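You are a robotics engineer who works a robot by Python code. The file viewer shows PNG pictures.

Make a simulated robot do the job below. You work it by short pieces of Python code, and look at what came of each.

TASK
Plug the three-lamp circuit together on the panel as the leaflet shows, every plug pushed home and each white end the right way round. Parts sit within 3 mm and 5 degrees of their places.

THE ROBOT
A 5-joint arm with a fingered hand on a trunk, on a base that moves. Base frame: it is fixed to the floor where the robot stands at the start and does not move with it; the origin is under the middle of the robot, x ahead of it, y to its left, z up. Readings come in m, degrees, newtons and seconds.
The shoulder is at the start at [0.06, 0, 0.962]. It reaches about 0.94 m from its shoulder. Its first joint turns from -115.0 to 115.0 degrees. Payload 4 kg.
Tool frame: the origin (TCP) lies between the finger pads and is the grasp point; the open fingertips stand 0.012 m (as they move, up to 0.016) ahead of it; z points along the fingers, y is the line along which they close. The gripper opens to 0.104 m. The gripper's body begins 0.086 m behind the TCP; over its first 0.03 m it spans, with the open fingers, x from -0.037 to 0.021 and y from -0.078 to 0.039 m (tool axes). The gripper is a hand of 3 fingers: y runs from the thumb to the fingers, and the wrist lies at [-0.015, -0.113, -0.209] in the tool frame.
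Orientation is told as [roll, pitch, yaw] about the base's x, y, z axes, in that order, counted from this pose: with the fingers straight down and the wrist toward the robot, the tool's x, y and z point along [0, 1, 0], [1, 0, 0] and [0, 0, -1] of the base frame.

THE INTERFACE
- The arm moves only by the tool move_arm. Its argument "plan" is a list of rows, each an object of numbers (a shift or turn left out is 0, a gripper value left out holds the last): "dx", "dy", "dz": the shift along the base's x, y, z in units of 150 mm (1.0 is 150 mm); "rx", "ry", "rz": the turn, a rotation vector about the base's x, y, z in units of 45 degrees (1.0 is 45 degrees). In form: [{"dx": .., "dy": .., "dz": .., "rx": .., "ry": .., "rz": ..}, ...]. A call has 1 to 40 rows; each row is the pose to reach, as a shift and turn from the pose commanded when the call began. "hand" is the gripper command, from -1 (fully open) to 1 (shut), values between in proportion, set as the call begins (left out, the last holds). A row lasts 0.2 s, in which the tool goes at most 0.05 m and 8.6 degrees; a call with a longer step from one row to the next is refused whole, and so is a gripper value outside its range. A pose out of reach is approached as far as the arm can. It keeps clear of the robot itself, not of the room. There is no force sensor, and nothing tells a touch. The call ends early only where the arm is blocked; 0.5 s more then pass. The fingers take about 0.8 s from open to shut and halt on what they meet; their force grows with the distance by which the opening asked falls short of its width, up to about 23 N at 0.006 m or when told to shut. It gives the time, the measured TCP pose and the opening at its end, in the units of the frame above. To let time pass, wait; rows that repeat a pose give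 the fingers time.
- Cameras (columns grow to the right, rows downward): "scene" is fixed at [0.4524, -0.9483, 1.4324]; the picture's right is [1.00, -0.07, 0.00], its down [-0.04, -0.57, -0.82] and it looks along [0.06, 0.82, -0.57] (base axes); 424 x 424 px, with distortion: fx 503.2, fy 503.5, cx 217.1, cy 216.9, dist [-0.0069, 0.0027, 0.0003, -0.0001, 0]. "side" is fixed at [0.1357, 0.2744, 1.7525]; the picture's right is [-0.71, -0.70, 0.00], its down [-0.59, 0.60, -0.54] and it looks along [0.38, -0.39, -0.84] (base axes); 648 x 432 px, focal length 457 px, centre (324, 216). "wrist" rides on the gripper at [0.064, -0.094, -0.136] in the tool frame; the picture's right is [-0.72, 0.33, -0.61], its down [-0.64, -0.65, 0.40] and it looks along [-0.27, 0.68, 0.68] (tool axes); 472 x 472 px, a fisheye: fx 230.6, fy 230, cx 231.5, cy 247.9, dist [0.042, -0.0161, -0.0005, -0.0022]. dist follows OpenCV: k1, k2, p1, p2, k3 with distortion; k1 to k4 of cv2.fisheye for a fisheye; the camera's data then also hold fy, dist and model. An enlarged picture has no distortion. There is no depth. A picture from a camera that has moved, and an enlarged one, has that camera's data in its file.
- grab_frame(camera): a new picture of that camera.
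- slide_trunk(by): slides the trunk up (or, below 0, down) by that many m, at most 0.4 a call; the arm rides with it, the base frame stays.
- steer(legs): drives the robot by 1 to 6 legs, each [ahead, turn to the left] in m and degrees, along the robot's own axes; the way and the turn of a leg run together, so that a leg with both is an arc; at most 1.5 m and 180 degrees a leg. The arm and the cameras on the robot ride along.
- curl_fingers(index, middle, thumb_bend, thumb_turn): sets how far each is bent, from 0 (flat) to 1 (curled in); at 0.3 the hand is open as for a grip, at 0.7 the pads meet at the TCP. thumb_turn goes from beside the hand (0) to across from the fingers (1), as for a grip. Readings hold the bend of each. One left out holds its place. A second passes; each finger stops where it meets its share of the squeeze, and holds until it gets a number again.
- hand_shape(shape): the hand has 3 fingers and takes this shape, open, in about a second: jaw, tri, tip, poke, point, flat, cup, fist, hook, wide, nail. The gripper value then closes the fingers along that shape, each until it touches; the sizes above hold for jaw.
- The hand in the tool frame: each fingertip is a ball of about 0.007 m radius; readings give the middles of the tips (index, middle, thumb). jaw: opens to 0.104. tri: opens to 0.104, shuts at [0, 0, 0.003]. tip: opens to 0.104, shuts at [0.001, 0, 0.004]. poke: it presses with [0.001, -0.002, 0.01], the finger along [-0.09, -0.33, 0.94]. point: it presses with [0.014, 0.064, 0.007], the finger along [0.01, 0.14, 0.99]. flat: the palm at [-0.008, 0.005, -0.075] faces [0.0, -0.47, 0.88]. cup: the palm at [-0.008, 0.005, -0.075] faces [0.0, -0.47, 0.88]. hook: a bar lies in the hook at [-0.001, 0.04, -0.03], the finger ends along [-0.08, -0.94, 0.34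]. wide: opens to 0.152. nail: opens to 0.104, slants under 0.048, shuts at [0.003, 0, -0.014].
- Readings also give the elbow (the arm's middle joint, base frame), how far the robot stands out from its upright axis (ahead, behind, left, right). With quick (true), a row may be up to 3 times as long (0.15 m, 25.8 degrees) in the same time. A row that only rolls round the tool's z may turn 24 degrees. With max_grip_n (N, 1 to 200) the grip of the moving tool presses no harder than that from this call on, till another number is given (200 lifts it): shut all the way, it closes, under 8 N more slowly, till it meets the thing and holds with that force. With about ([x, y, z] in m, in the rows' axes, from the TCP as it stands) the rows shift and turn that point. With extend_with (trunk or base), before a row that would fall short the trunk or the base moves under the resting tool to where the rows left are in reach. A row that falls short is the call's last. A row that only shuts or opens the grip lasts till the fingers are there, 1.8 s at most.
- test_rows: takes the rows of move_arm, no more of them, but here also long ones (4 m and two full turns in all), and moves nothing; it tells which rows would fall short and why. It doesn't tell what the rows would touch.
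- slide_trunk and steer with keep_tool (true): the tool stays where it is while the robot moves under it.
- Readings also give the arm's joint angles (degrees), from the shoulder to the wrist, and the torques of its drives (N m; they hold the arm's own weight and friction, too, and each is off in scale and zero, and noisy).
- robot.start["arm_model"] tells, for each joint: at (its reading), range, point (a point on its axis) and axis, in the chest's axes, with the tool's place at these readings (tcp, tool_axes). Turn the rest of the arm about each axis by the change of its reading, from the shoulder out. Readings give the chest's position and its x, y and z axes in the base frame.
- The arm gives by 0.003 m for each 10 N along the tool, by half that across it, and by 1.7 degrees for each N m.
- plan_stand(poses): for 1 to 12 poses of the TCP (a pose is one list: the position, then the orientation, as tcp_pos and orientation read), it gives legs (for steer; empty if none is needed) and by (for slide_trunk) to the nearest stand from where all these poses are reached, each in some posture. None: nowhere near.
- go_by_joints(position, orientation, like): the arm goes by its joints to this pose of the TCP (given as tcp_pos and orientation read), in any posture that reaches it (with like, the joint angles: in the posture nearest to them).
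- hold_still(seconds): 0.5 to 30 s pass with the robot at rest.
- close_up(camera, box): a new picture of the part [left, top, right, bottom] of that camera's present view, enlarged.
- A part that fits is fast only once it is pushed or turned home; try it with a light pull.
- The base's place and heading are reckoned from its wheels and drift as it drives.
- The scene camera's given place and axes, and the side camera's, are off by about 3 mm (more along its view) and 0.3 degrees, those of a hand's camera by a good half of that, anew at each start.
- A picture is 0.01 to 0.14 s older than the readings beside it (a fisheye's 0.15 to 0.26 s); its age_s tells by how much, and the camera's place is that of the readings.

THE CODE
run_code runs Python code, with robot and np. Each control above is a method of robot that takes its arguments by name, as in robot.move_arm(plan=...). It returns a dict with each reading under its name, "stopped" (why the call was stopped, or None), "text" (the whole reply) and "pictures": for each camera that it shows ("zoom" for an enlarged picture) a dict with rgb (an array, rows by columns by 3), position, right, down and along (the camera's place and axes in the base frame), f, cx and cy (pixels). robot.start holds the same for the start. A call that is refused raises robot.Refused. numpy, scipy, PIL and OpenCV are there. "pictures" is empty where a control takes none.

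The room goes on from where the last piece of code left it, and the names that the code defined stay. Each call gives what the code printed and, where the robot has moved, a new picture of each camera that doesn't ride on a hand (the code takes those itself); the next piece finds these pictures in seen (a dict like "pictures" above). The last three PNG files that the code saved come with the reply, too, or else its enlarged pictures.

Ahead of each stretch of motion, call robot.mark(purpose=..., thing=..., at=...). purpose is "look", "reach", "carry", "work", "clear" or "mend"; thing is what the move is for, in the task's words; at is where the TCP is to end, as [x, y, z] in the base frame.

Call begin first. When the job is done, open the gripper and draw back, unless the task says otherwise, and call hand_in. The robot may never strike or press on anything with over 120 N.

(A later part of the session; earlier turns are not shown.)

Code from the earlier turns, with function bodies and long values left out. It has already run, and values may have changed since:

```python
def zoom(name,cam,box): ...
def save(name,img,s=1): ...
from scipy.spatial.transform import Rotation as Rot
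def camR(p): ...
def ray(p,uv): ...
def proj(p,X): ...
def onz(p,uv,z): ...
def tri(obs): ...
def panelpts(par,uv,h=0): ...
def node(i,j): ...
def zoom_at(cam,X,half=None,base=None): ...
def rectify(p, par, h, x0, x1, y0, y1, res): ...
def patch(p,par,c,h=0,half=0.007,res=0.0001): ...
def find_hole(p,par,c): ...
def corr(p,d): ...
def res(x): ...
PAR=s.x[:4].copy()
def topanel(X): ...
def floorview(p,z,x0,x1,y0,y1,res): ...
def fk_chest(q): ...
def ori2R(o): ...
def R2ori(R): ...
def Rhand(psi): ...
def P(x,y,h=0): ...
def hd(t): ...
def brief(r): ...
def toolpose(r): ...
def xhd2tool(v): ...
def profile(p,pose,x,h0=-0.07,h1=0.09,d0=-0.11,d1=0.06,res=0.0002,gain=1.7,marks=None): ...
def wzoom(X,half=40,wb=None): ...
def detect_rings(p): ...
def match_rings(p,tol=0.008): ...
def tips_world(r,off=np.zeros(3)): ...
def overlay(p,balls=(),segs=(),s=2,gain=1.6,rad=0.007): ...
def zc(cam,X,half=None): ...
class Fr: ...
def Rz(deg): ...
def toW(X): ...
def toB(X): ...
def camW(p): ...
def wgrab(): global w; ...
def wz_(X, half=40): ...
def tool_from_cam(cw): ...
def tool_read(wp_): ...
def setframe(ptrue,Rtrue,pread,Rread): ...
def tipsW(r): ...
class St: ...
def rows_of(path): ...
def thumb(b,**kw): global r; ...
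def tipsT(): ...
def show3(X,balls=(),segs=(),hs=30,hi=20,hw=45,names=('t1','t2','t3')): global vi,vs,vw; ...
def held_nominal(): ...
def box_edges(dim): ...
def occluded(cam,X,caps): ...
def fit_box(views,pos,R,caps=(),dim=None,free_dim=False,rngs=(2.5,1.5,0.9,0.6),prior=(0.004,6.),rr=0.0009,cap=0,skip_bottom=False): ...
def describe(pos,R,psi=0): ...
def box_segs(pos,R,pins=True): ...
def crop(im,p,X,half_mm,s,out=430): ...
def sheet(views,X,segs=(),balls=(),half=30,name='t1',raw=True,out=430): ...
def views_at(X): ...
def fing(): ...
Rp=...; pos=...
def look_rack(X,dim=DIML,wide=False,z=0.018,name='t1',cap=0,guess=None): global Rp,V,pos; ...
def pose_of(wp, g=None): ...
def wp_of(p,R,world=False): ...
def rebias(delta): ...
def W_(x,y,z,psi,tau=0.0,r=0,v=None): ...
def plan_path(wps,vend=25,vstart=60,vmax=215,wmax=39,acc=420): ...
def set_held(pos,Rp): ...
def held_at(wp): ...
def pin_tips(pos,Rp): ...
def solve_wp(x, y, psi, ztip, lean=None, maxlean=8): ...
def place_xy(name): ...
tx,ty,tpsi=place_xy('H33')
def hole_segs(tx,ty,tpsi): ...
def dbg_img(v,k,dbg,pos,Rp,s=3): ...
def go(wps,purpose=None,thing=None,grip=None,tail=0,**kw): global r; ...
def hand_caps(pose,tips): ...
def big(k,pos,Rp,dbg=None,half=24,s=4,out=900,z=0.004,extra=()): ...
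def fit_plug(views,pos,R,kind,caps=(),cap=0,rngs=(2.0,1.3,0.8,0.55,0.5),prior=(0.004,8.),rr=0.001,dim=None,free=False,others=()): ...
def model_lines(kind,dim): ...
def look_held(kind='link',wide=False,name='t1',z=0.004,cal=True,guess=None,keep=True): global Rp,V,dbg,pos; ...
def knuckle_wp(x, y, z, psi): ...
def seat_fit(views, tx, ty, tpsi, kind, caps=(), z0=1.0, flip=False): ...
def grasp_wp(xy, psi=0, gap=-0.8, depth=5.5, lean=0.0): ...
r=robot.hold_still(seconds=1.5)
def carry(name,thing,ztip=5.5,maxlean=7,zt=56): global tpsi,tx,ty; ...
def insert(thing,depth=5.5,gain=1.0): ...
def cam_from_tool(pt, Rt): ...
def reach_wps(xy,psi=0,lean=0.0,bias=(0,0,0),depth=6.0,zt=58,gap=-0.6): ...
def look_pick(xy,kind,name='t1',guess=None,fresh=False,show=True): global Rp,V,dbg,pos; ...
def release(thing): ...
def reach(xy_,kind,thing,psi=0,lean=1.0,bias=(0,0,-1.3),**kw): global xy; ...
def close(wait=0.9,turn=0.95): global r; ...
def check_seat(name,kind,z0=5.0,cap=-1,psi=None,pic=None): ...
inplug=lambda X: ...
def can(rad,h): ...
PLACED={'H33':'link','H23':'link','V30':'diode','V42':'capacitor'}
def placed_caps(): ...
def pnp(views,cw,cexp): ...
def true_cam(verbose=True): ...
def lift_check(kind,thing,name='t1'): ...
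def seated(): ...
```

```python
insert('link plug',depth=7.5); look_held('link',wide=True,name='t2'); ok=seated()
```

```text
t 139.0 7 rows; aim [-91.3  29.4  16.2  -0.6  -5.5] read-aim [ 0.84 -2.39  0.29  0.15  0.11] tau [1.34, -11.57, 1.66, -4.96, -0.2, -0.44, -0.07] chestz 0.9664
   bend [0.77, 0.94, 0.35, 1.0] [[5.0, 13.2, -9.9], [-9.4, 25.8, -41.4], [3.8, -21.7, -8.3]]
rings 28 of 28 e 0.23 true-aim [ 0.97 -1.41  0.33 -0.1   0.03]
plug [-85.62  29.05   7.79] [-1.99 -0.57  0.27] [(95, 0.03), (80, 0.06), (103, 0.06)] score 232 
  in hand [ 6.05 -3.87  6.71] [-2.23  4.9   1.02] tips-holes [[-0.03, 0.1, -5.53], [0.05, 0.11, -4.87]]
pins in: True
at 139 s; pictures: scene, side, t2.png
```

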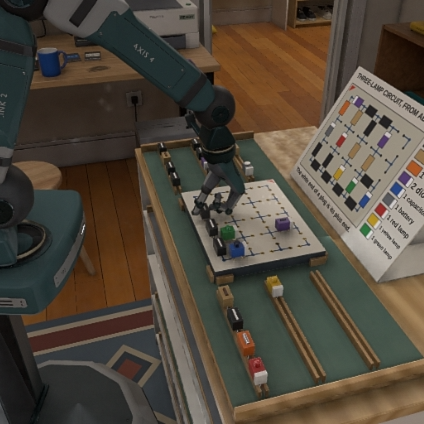

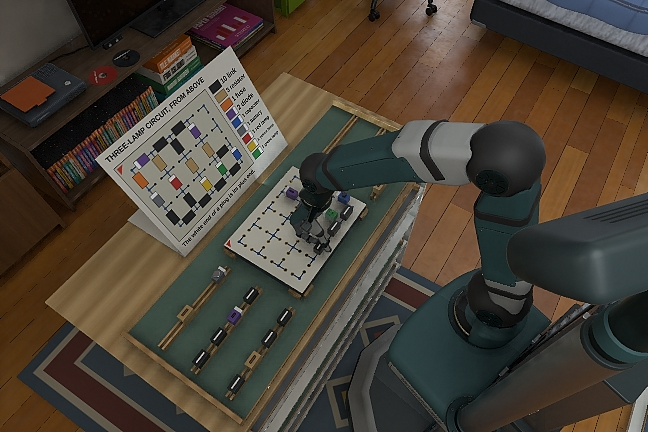

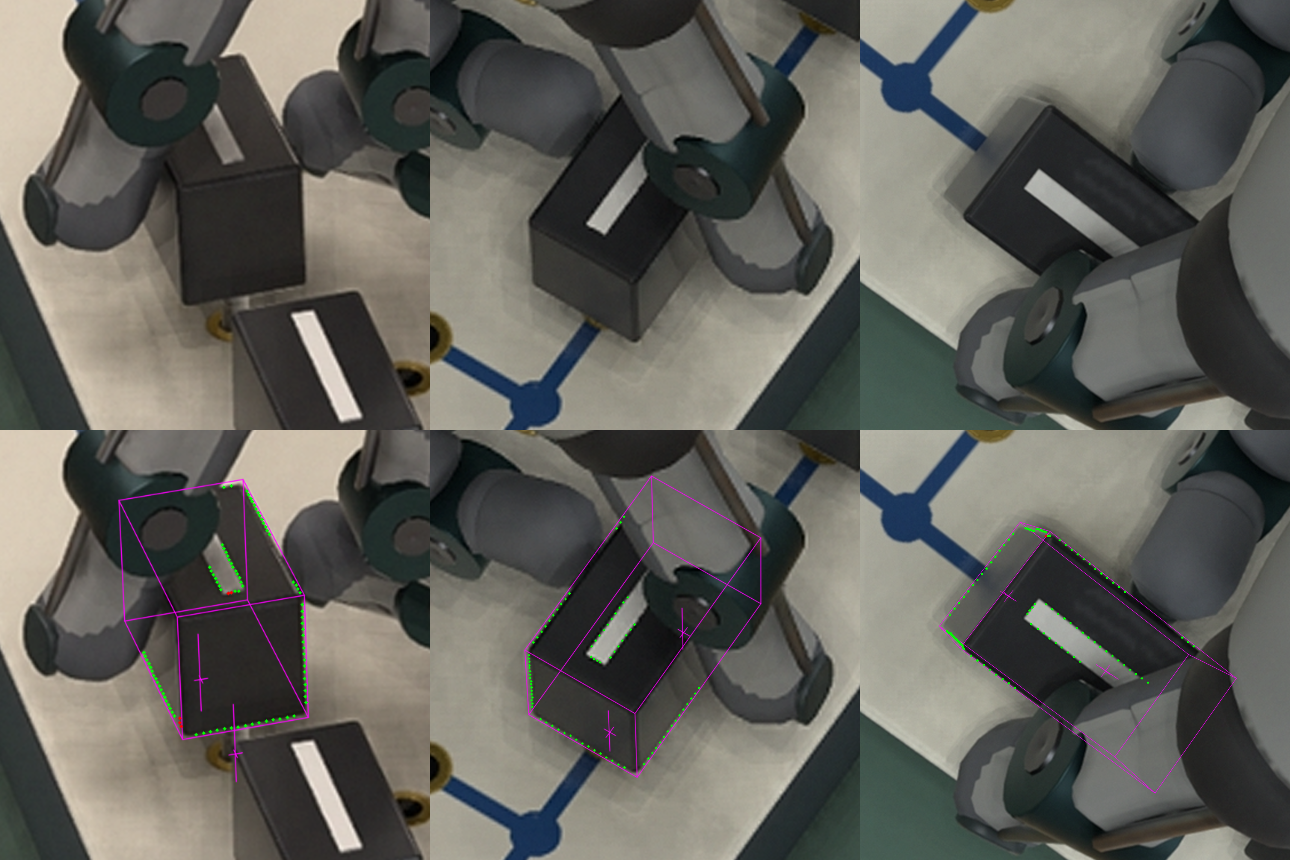

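```python
PLACED['H13']='link'; release('link plug')
reach((-20,-206.5),'lamp','yellow lamp plug',lean=0.5,bias=(0.2,-1.8,-1.3),depth=6.0)
```

```text
t 140.3 thumb 0.3 index [ 5.  13.2 -9.9] thumb [  5.1 -42.1 -25. ] w 0.0432 read-aim [ 0.56 -2.23 -0.21  0.15  0.11]
t 143.6 16 rows; aim [ -25.2 -204.7   -3.9    0.     0.5] read-aim [ 0.68 -0.6  -0.3   0.24 -0.07] tau [1.43, -19.3, 1.83, -6.07, -0.21, -0.12, -0.09] chestz 0.9664
   bend [0.77, 0.94, 0.33, 0.95] [[5.0, 13.2, -9.9], [-9.4, 25.8, -41.4], [5.0, -49.1, -34.5]]
true-aim [ 0.54  0.04 -1.3 ] plug [ -20.08 -205.    -11.89] [-0.03  0.19 -0.03] [(102, 0.05), (106, 0.05), (69, 0.03)] 
  in hand [ 4.62 -3.01  4.16] [-0.28 -0.35  0.09] index in plug [16.3  0.3 13.9] thumb [-45.9   0.3  39. ]
at 144 s; pictures: scene, side, t1.png
```

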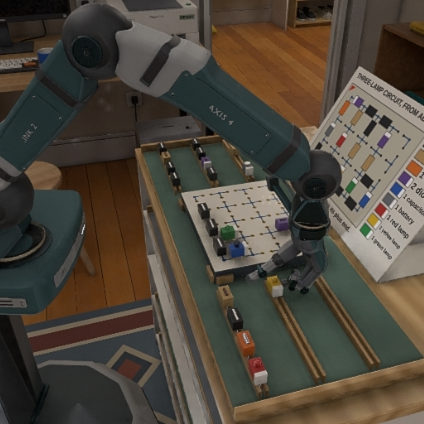

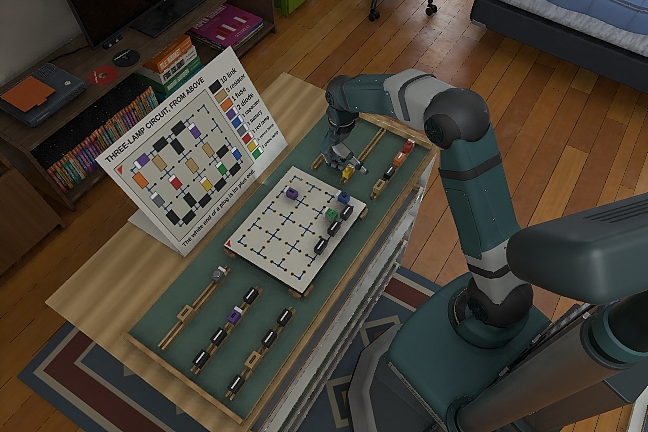

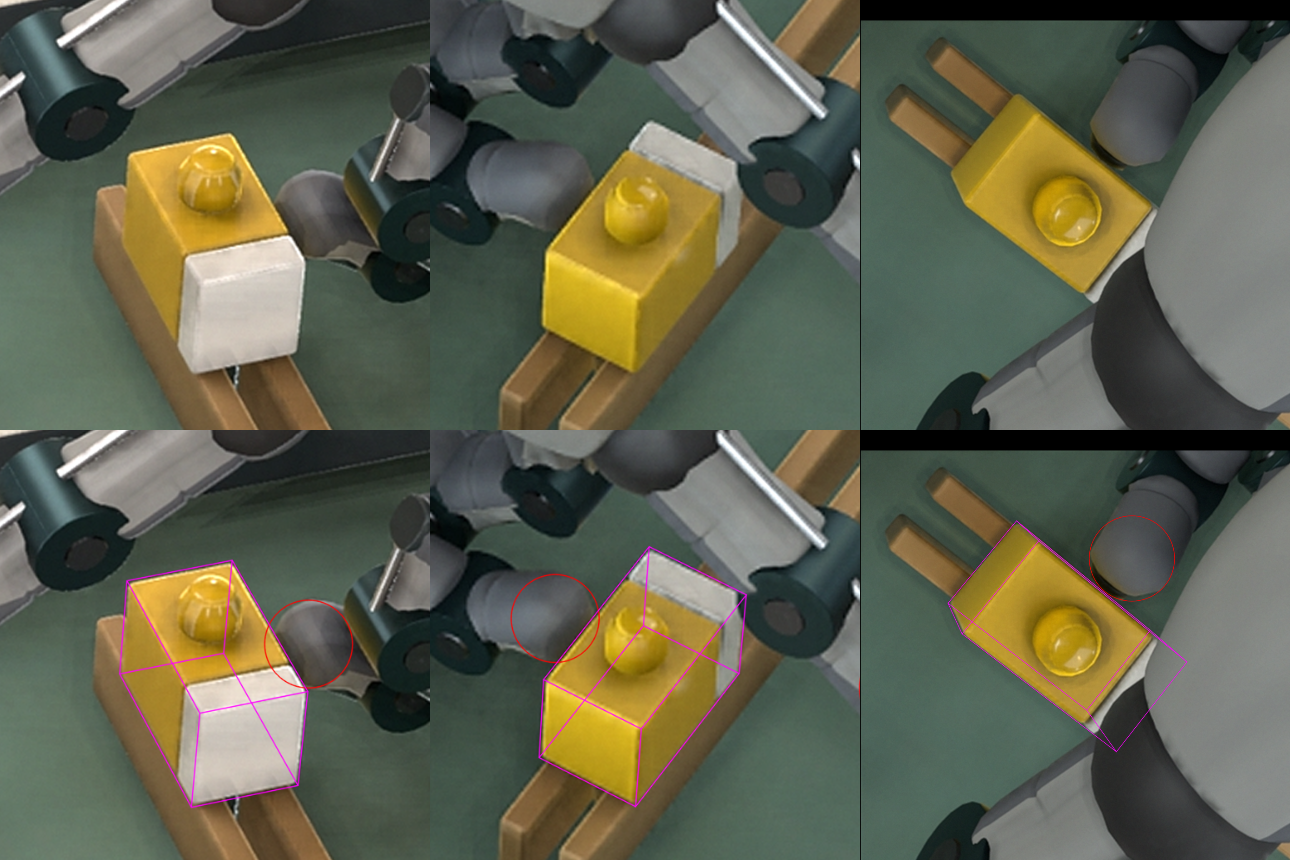

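```python
close(1.0,0.965); lift_check('lamp','yellow lamp plug')
```

```text
t 144.9 thumb 0.72 index [ 5.  13.2 -9.9] thumb [  0.1 -32.8 -17.5] w 0.0325 read-aim [ 0.7  -0.5  -0.2   0.24 -0.07]
t 145.9 [1.12, -18.09, 1.73, -5.81, -0.2, -0.57, -0.11]
   bend [0.76, 0.94, 0.32, 0.99] [[5.0, 13.9, -9.6], [-9.4, 25.8, -41.4], [1.9, -22.9, -9.3]]
t 147.0 4 rows; aim [ -25.2 -204.7    7.1    0.     0.5] read-aim [-0.67 -3.07  0.    0.24 -0.07] tau [1.21, -18.52, 1.45, -6.26, -0.23, -0.16, -0.11] chestz 0.9664
   bend [0.76, 0.94, 0.32, 0.99] [[4.8, 15.2, -8.7], [-9.4, 25.8, -41.4], [3.0, -22.7, -8.6]]
true-aim [ 0.05 -1.11 -1.3 ] plug [ -20.05 -205.31   -4.34] [-0.18  3.47  2.51] [(53, 0.05), (67, 0.05), (76, 0.02)] 
  in hand [ 5.44 -2.47  7.61] [-0.44  2.93  2.62] index in plug [16.8 -1.6 17.2] thumb [-21.1  -1.6  15.1]
at 147 s; pictures: scene, side, t1.png
```

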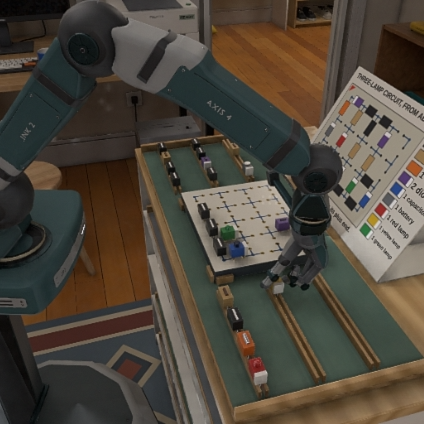

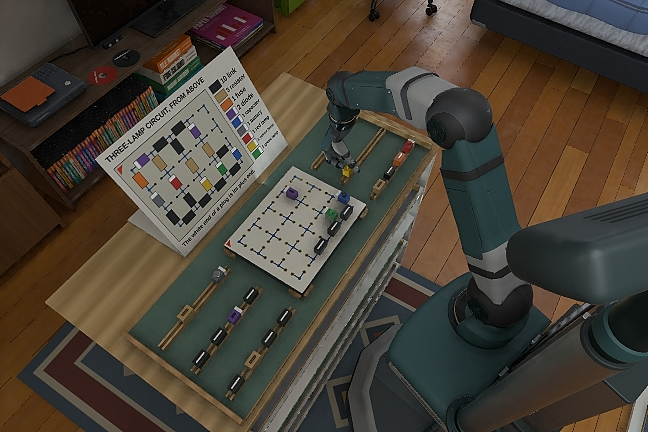

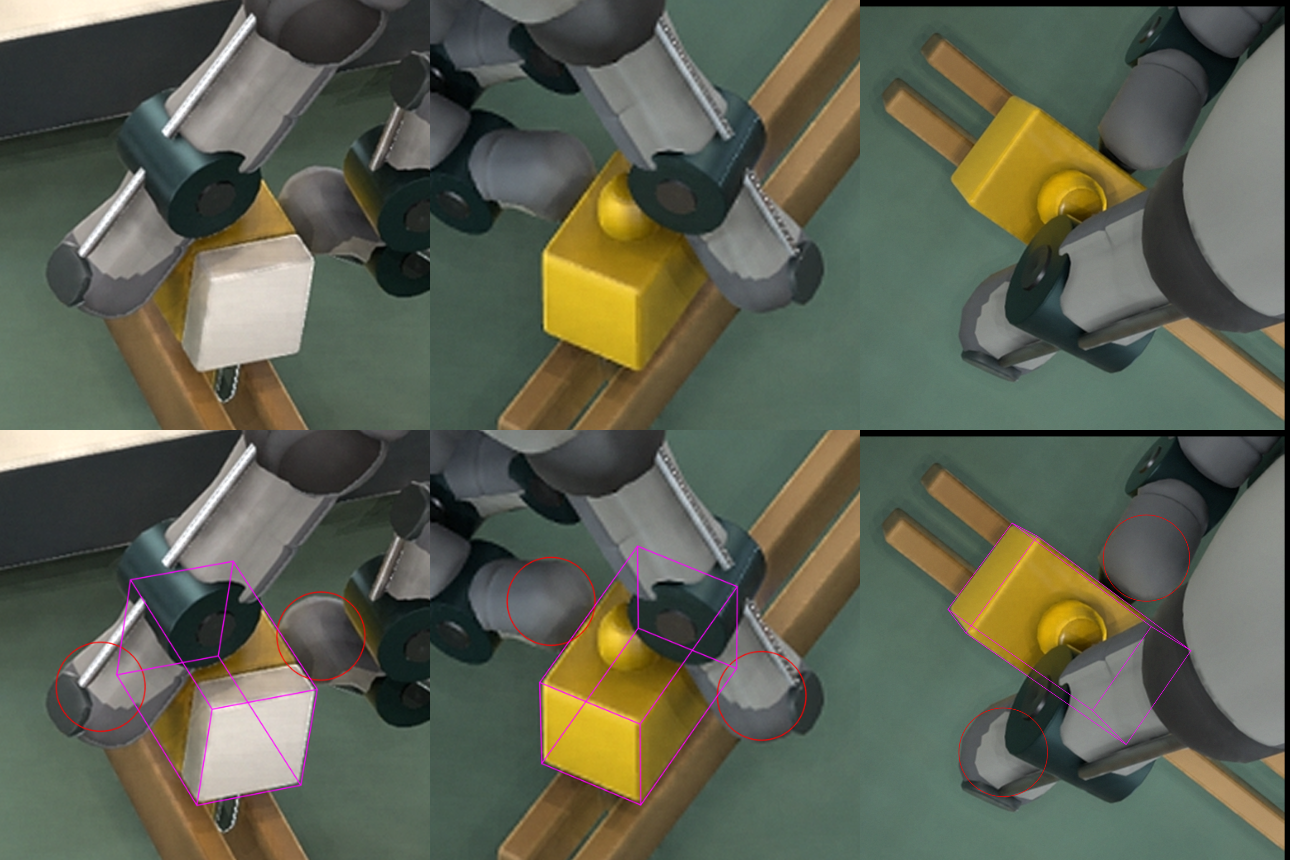

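```python
set_held(pos+[0,0,0.0005],Rp)
BIAS=np.array([1.0,-1.8,-1.0,-0.18,0])
print(place_xy('V22'),solve_wp(*place_xy('V22'),6,maxlean=7))
carry('V22','yellow lamp plug',zt=68,ztip=6); look_held('lamp',wide=True)
```

```text
(np.float64(-57.0), np.float64(0.0), 90.0) [-56.8619  -4.5727  28.5892  87.3694   0.0463]
t 151.1 20 rows; aim [-57.9  -2.8  29.6  87.5   0. ] read-aim [ 0.63 -1.18 -1.53 -0.13 -0.11] tau [1.49, -14.09, 1.36, -5.67, -0.17, -0.17, -0.07] chestz 0.9664
   bend [0.76, 0.94, 0.33, 0.98] [[4.8, 15.2, -8.7], [-9.4, 25.8, -41.4], [3.1, -21.8, -7.1]]
rings 23 of 25 e 0.15 true-aim [ 0.48 -1.47 -1.25 -0.44  0.01]
plug [-58.06   0.71  18.45] [-4.54 -0.43 -1.41] [(71, 0.08), (58, 0.05), (74, 0.03)] score 161 
  in hand [ 5.92 -2.79  7.39] [-0.6   4.51  1.47] tips-holes [[-0.97, -0.09, 5.41], [-0.98, -0.55, 5.57]]
at 151 s; pictures: scene, side, t1.png
```

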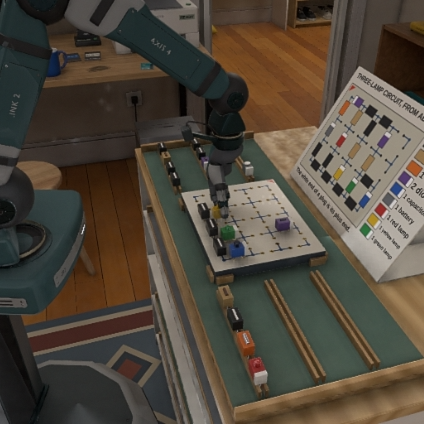

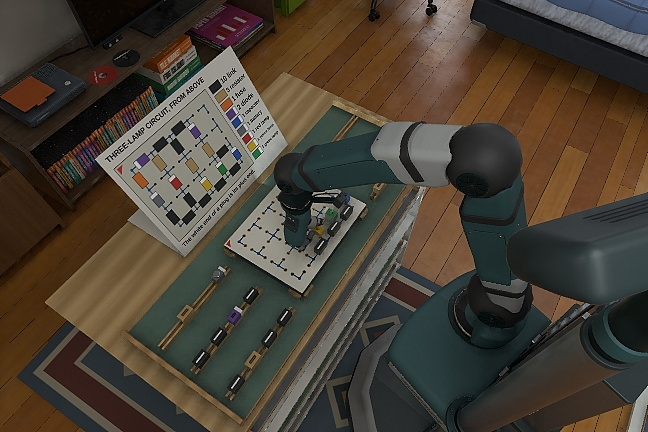

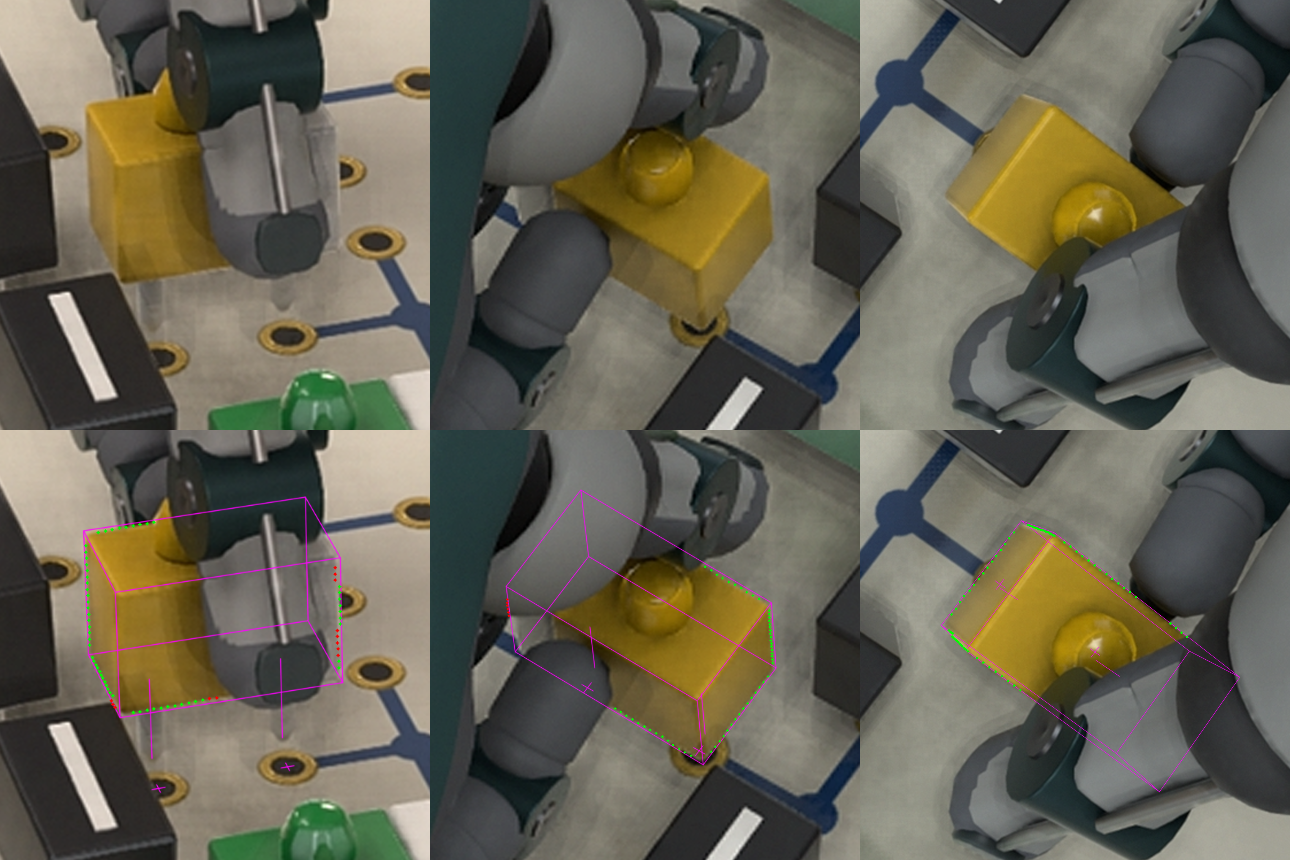

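```python
insert('yellow lamp plug',depth=7.5); look_held('lamp',wide=True,name='t2')
if seated():
    PLACED['V22']='lamp'; release('yellow lamp plug')
    reach((-110,-205),'resistor','resistor plug',lean=0.5,bias=(0.4,-1.0,-1.3),depth=6.0)
```

```text
t 153.1 9 rows; aim [-56.7  -4.1  15.8  88.9   0. ] read-aim [-0.11 -0.56  0.25 -0.12 -0.13] tau [1.89, -13.36, 1.7, -4.63, -0.23, -0.19, -0.11] chestz 0.9664
   bend [0.77, 0.94, 0.33, 0.99] [[6.1, 15.7, -10.4], [-9.4, 25.8, -41.4], [3.6, -22.6, -7.8]]
rings 22 of 23 e 0.12 true-aim [ 1.13 -0.92 -0.23 -0.44 -0.08]
plug [-56.73   0.21   7.06] [-1.55  0.29 -0.02] [(55, 0.09), (51, 0.05), (78, 0.03)] score 146 
  in hand [ 6.35 -2.51  6.01] [0.31 1.57 1.47] tips-holes [[0.2, -0.14, -5.88], [0.2, -0.14, -5.98]]
pins in: True
t 154.0 thumb 0.3 index [  4.8  13.3 -10. ] thumb [  8.5 -34.1 -17.1] w 0.0334 read-aim [ 0.93 -1.39 -1.05 -0.18 -0.05]
t 158.5 22 rows; aim [-115.6 -204.    -4.     0.     0.5] read-aim [ 0.99 -0.43  2.1   0.02  0.09] tau [1.5, -16.15, 1.6, -5.69, -0.24, -0.14, -0.11] chestz 0.9664
   bend [0.77, 0.94, 0.33, 0.95] [[4.8, 13.3, -10.0], [-9.4, 25.8, -41.4], [4.8, -49.0, -34.4]]
true-aim [ 0.07  0.53 -1.29] plug [-110.22 -204.89  -11.92] [0.36 0.14 0.23] [(78, 0.05), (72, 0.04), (70, 0.03)] 
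  in hand [ 3.52 -2.36  4.02] [ 0.06 -0.38  0.35] index in plug [15.8  1.2 13.9] thumb [-46.3   1.6  38.7]
at 159 s; pictures: scene, side, t2.png, t1.png
```

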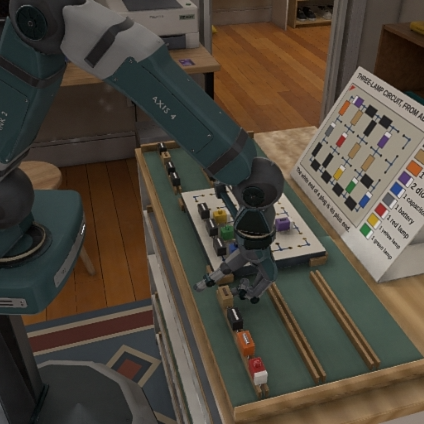

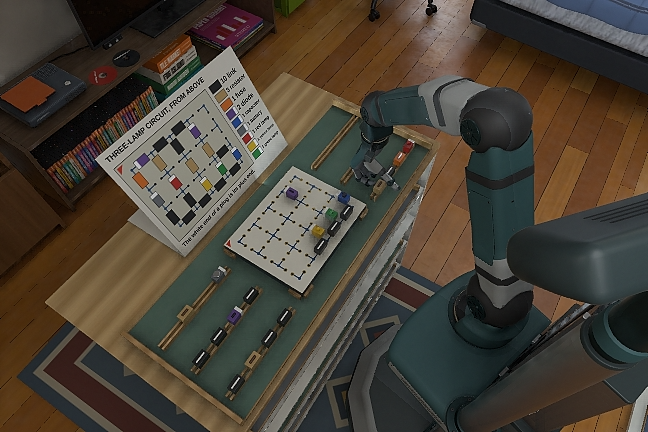

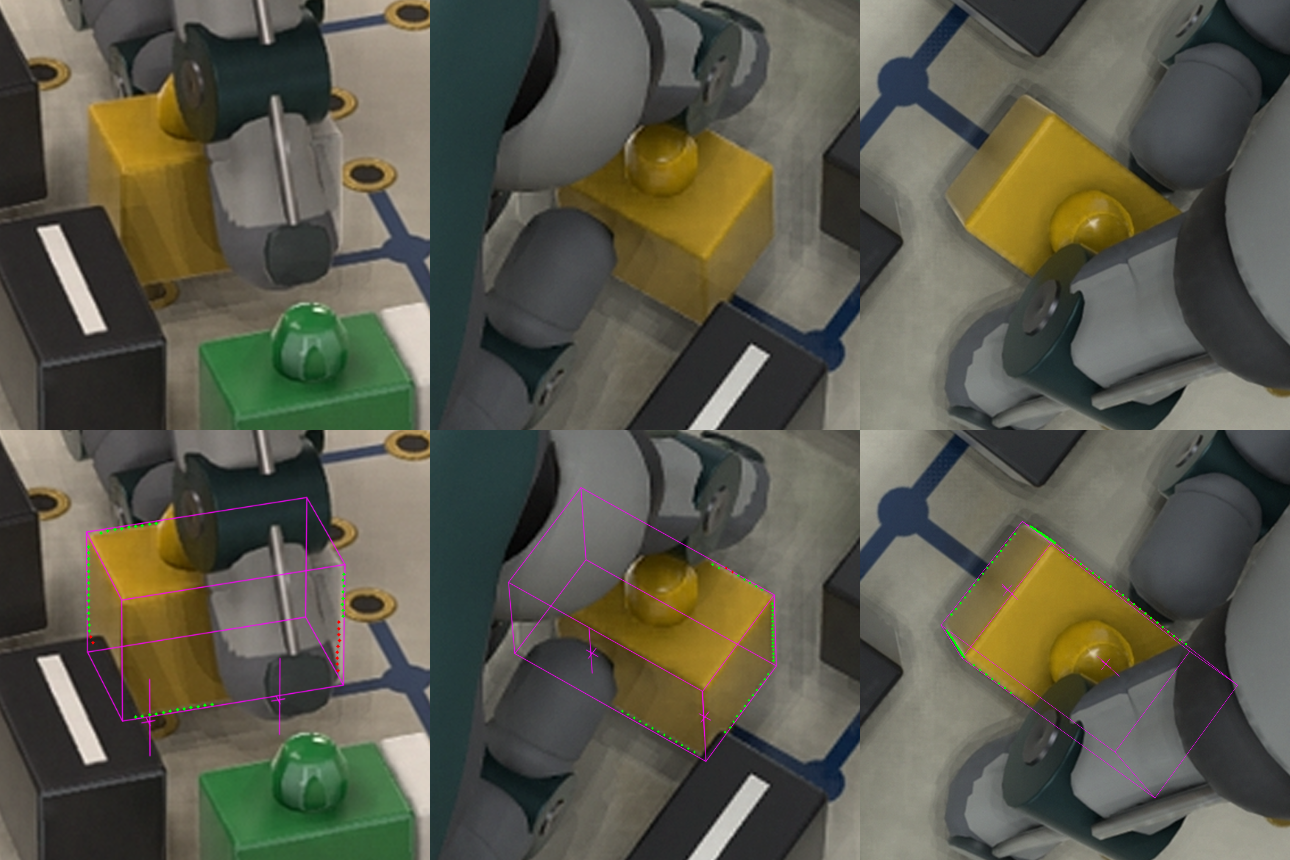

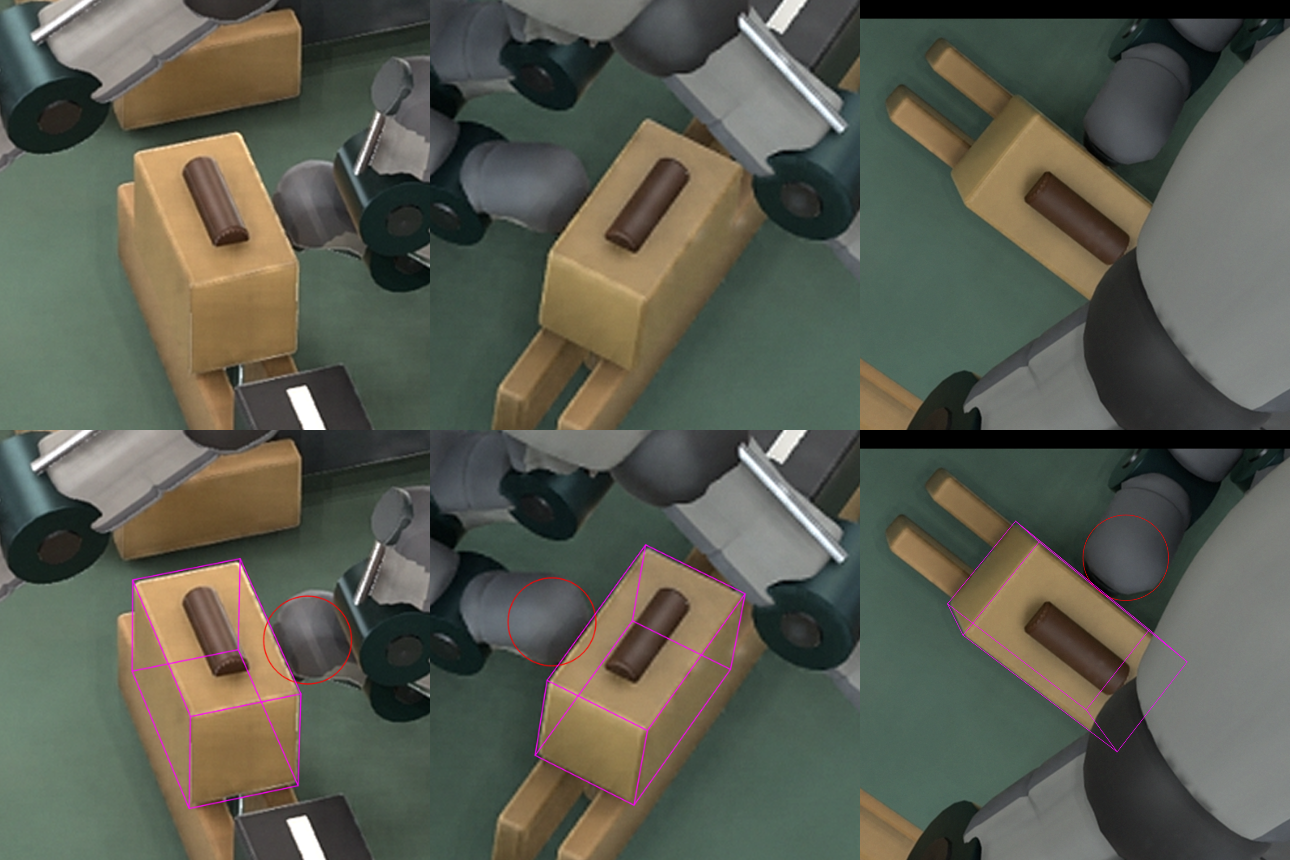

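```python
def nominal_held(x,h=-3.2,d=7.6,tilt=4.8,yaw=1.2,flip=False):
    St.hp=xhd2tool(np.array([x,h,d])/1000)[0]
    St.hR=Rhand(0).T@Rz(PAR[3])@Rot.from_rotvec(np.radians([-0.4,tilt,yaw])).as_matrix()
    if flip: St.hR=St.hR@Rz(180)
def gripped():
    t=hd(r['fingertips'])*1000; w=t[0,1]-t[2,1]; ok=31<w<39 and abs(t[2,0]-t[0,0])<5
    print('tips apart',round(w,1),'grip ok',ok); return ok
def carry2(name,thing,ztip=6.5,maxlean=7,zt=68):
    global tx,ty,tpsi
    tx,ty,tpsi=place_xy(name); wp=solve_wp(tx,ty,tpsi,ztip,maxlean=maxlean)-BIAS; a0=St.wp.copy()
    go([W_(*(a0+[0,0,12,0,0]),r=3,v=45),W_(a0[0],a0[1],zt,a0[3],a0[4],r=20,v=120),W_(wp[0],wp[1],zt,wp[3],wp[4],r=20),W_(*wp,v=90)],purpose='carry',thing=thing,vstart=15,vend=10,tail=2); fing()
# sanity of the nominal model against the last measured one
print(hd(St.hp)*1000,np.degrees(Rot.from_matrix(Rz(-PAR[3])@Rhand(0)@St.hR).as_rotvec()))
nominal_held(St.inh[0]+1.3); print(hd(St.hp)*1000,np.degrees(Rot.from_matrix(Rz(-PAR[3])@Rhand(0)@St.hR).as_rotvec()))
close(1.0,0.965)
if gripped():
    BIAS=np.array([0.7,-1.6,-1.1,-0.35,0]); carry2('V31','resistor plug'); look_held('resistor',wide=True)
```

```text
[[ 6.3453 -2.5066  6.0089]] [0.3076 1.5698 1.4749]
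[[ 4.8246 -3.2     7.6   ]] [-0.4  4.8  1.2]
t 159.8 thumb 0.72 index [  4.8  13.3 -10. ] thumb [ -0.2 -31.6 -16.3] w 0.0319 read-aim [ 0.98 -0.44  2.2   0.12  0.09]
t 160.8 [1.45, -15.35, 1.64, -5.68, -0.18, -0.35, -0.07]
   bend [0.77, 0.94, 0.32, 0.99] [[5.5, 14.6, -8.8], [-9.4, 25.8, -41.4], [1.5, -23.5, -9.2]]
tips apart 38.1 grip ok True
t 165.2 22 rows; aim [ -0.9 -58.8  30.7  89.1   0.4] read-aim [-0.72 -0.58  1.72 -0.1  -0.28] tau [1.53, -16.99, 1.75, -5.9, -0.18, -0.2, -0.12] chestz 0.9664
   bend [0.77, 0.94, 0.33, 0.99] [[5.5, 14.6, -8.8], [-9.4, 25.8, -41.4], [3.3, -22.9, -8.6]]
rings 27 of 30 e 0.16 true-aim [ 0.31 -1.61  0.13 -0.34 -0.22]
plug [  0.14 -55.07  20.7 ] [-1.75  0.2   1.18] [(72, 0.06), (54, 0.03), (63, 0.13)] score 154 
  in hand [ 4.37 -2.34  7.58] [-0.03  1.76  2.38] tips-holes [[0.1, 1.33, 7.74], [0.1, 1.72, 7.67]]
at 165 s; pictures: scene, side, t1.png
```

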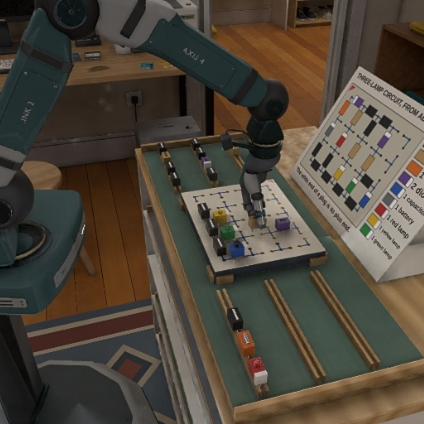

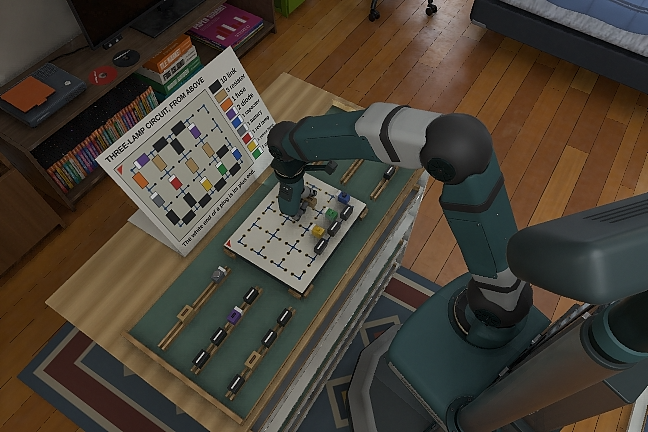

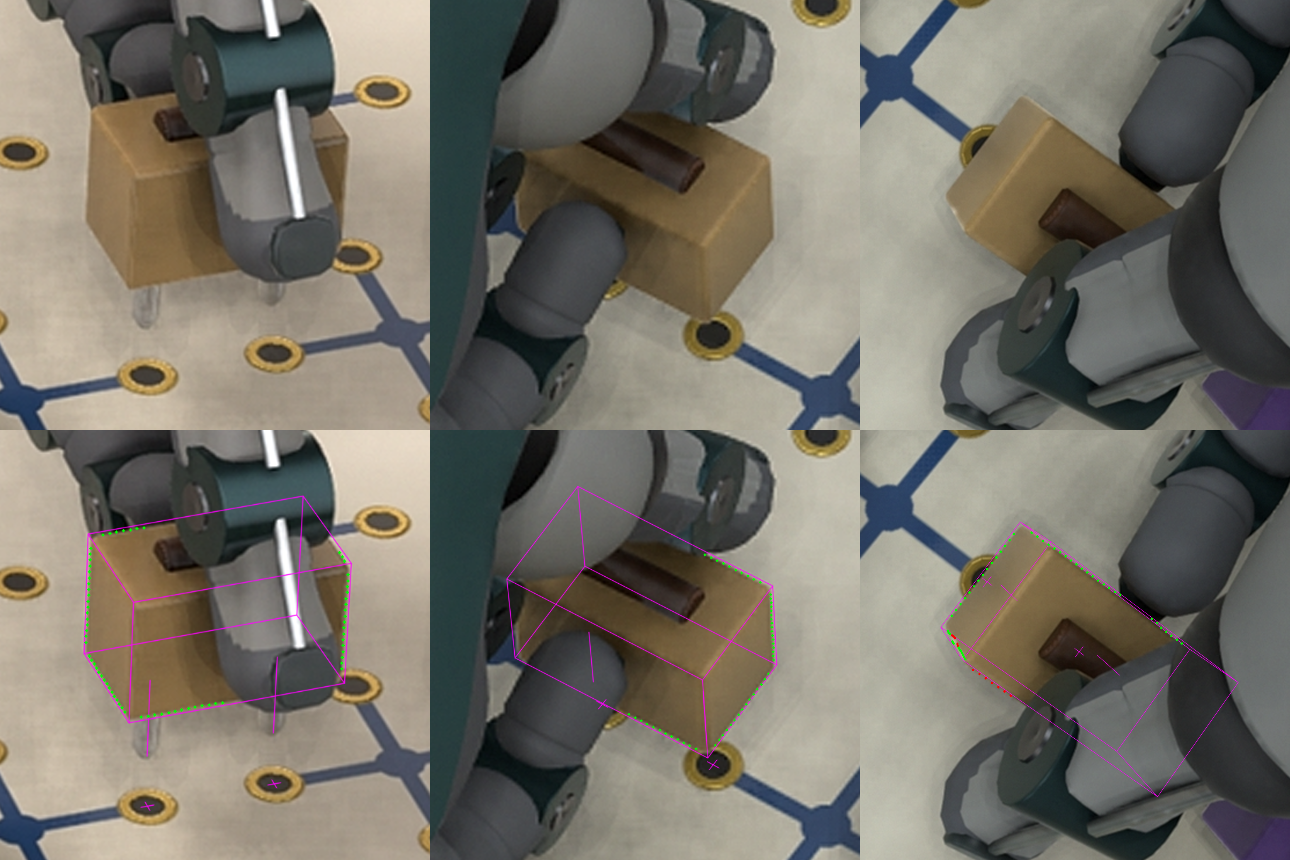

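```python
insert('resistor plug',depth=7.5); look_held('resistor',wide=True,name='t2')
if seated():
    PLACED['V31']='resistor'; release('resistor plug')
    reach((-110,-259),'link','link plug',lean=0.5,bias=(0.3,0.0,-1.3),depth=6.0)
```

```text
t 166.9 8 rows; aim [ -1.1 -61.   14.6  88.    0.4] read-aim [ 0.65 -2.31  1.71  0.44 -0.36] tau [0.84, -14.84, 1.71, -5.0, -0.21, -0.1, -0.12] chestz 0.9665
   bend [0.77, 0.94, 0.32, 0.98] [[4.7, 13.5, -9.7], [-9.4, 25.8, -41.4], [4.4, -23.9, -9.6]]
rings 27 of 31 e 0.19 true-aim [ 1.04 -2.5   0.72  0.05 -0.32]
plug [  0.41 -57.57   8.62] [ 2.63  0.94 -0.09] [(69, 0.06), (52, 0.03), (53, 0.03)] score 136 
  in hand [ 4.67 -1.79  4.25] [ 0.87 -2.58  1.91] tips-holes [[0.2, 0.04, -4.2], [0.2, 0.02, -4.52]]
pins in: True
t 168.2 thumb 0.3 index [ 4.7 13.5 -9.7] thumb [  8.3 -36.7 -20. ] w 0.0364 read-aim [ 1.07 -0.93  1.12 -0.12 -0.28]
t 172.7 22 rows; aim [-115.6 -259.    -3.8    0.     0.5] read-aim [ 0.66 -0.01 -0.16  0.28  0.04] tau [1.39, -17.56, 1.56, -5.9, -0.14, -0.15, -0.12] chestz 0.9664
   bend [0.77, 0.94, 0.33, 0.95] [[4.7, 13.5, -9.7], [-9.4, 25.8, -41.4], [6.6, -48.6, -34.2]]
true-aim [ 0.81 -0.5  -1.3 ] plug [-110.21 -259.06  -11.74] [-0.42  0.42  0.01] [(170, 0.12), (170, 0.06), (109, 0.04)] 
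  in hand [ 5.38 -3.03  4.11] [-0.77 -0.07  0.12] index in plug [16.5 -0.9 13.8] thumb [-45.5   0.8  38.4]
at 173 s; pictures: scene, side, t2.png, t1.png
```

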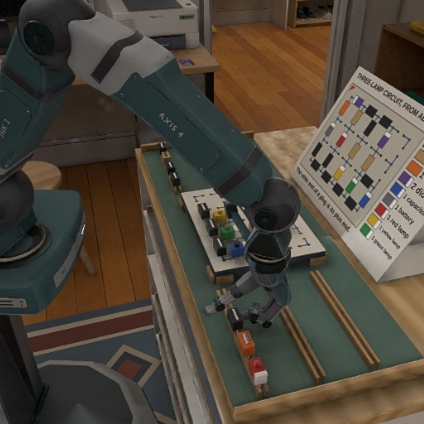

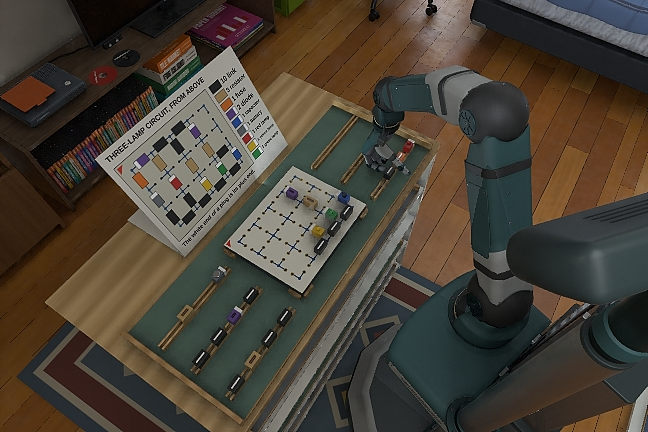

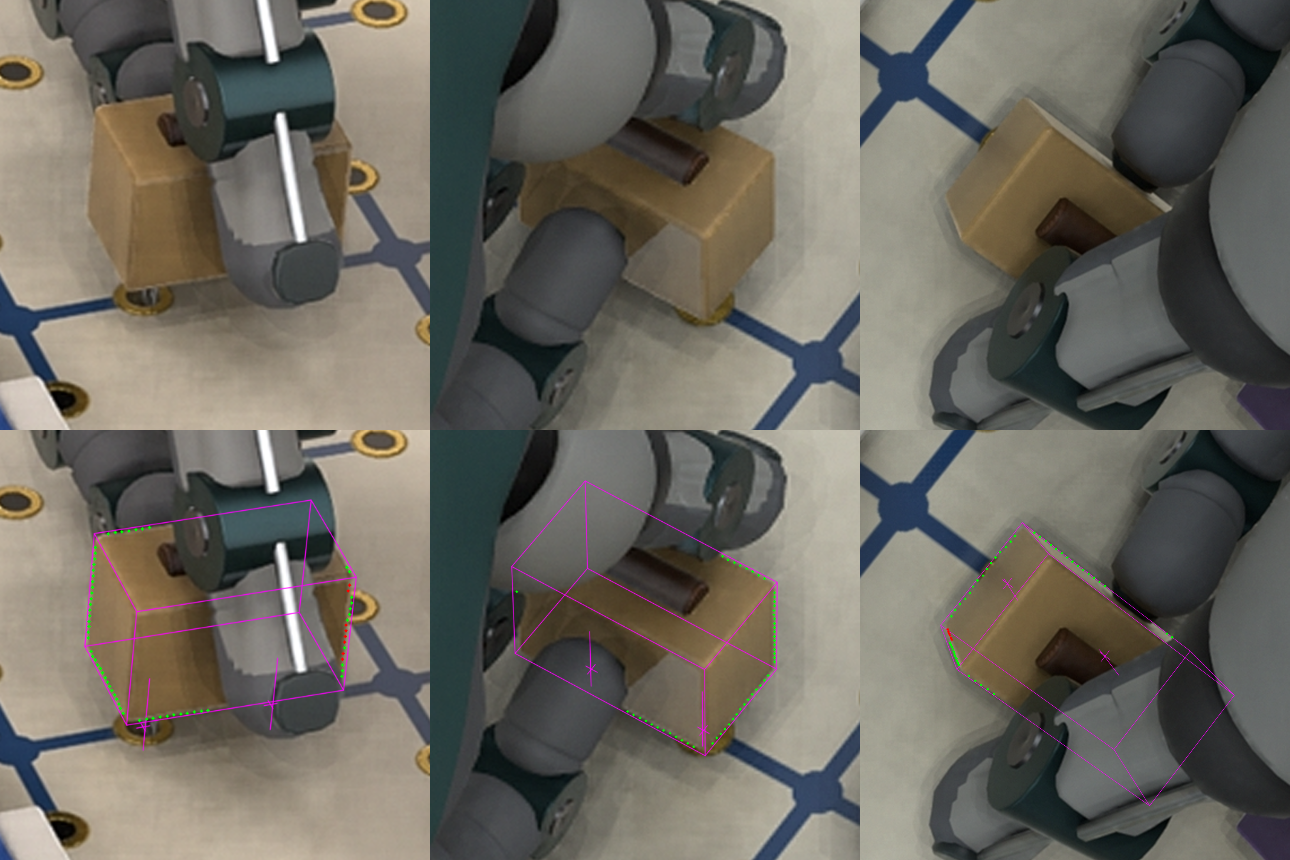

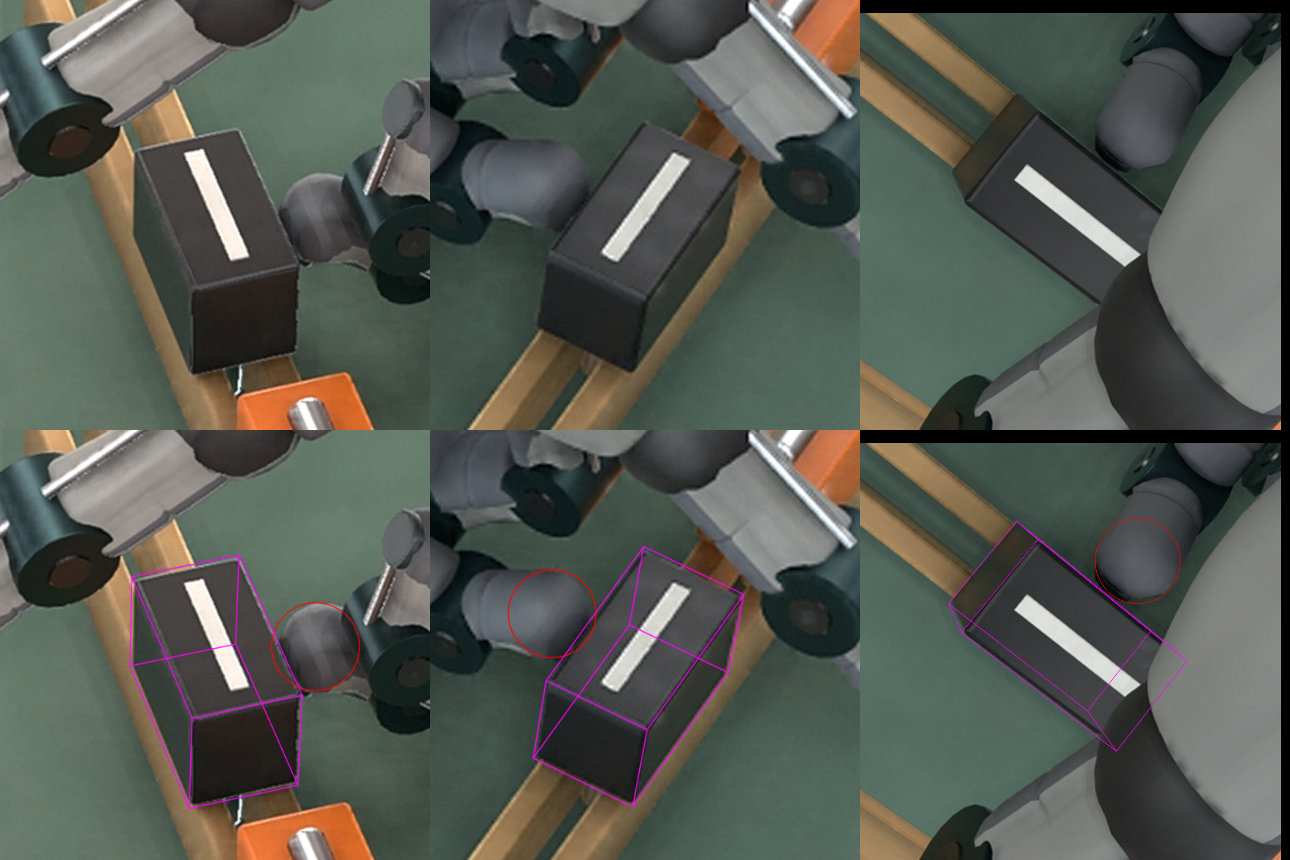

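```python
nominal_held(St.inh[0]+1.0,tilt=4.5); close(1.0,0.965)
if gripped():
    BIAS=np.array([0.6,-1.6,-0.7,-0.35,0]); carry2('V20','link plug'); look_held('link',wide=True)
```

```text
t 174.0 thumb 0.72 index [ 4.7 13.5 -9.7] thumb [  0.5 -32.4 -16.9] w 0.0324 read-aim [ 0.76 -0.03  0.04  0.28  0.04]
t 175.0 [1.2, -16.23, 1.93, -5.87, -0.22, -0.45, -0.08]
   bend [0.76, 0.94, 0.32, 0.99] [[5.2, 14.2, -8.9], [-9.4, 25.8, -41.4], [2.7, -23.9, -9.2]]
tips apart 38.1 grip ok True
t 179.4 22 rows; aim [57.6 -1.9 30.3 89.1 -0.1] read-aim [-0.57 -1.88  0.59  0.02  0.05] tau [1.7, -18.67, 1.58, -7.01, -0.19, -0.22, -0.12] chestz 0.9664
   bend [0.76, 0.94, 0.33, 0.98] [[4.5, 14.7, -8.5], [-9.4, 25.8, -41.4], [3.2, -21.8, -8.0]]
rings 30 of 39 e 0.14 true-aim [ 1.05 -3.48 -0.96 -0.21  0.2 ]
plug [56.53 -0.29 20.04] [-4.82 -0.12  0.81] [(78, 0.04), (128, 0.06), (109, 0.09)] score 264 
  in hand [ 7.17 -2.64  6.76] [-0.31  4.8   1.88] tips-holes [[-0.43, -1.51, 7.08], [-0.43, -1.24, 7.11]]
at 179 s; pictures: scene, side, t1.png
```

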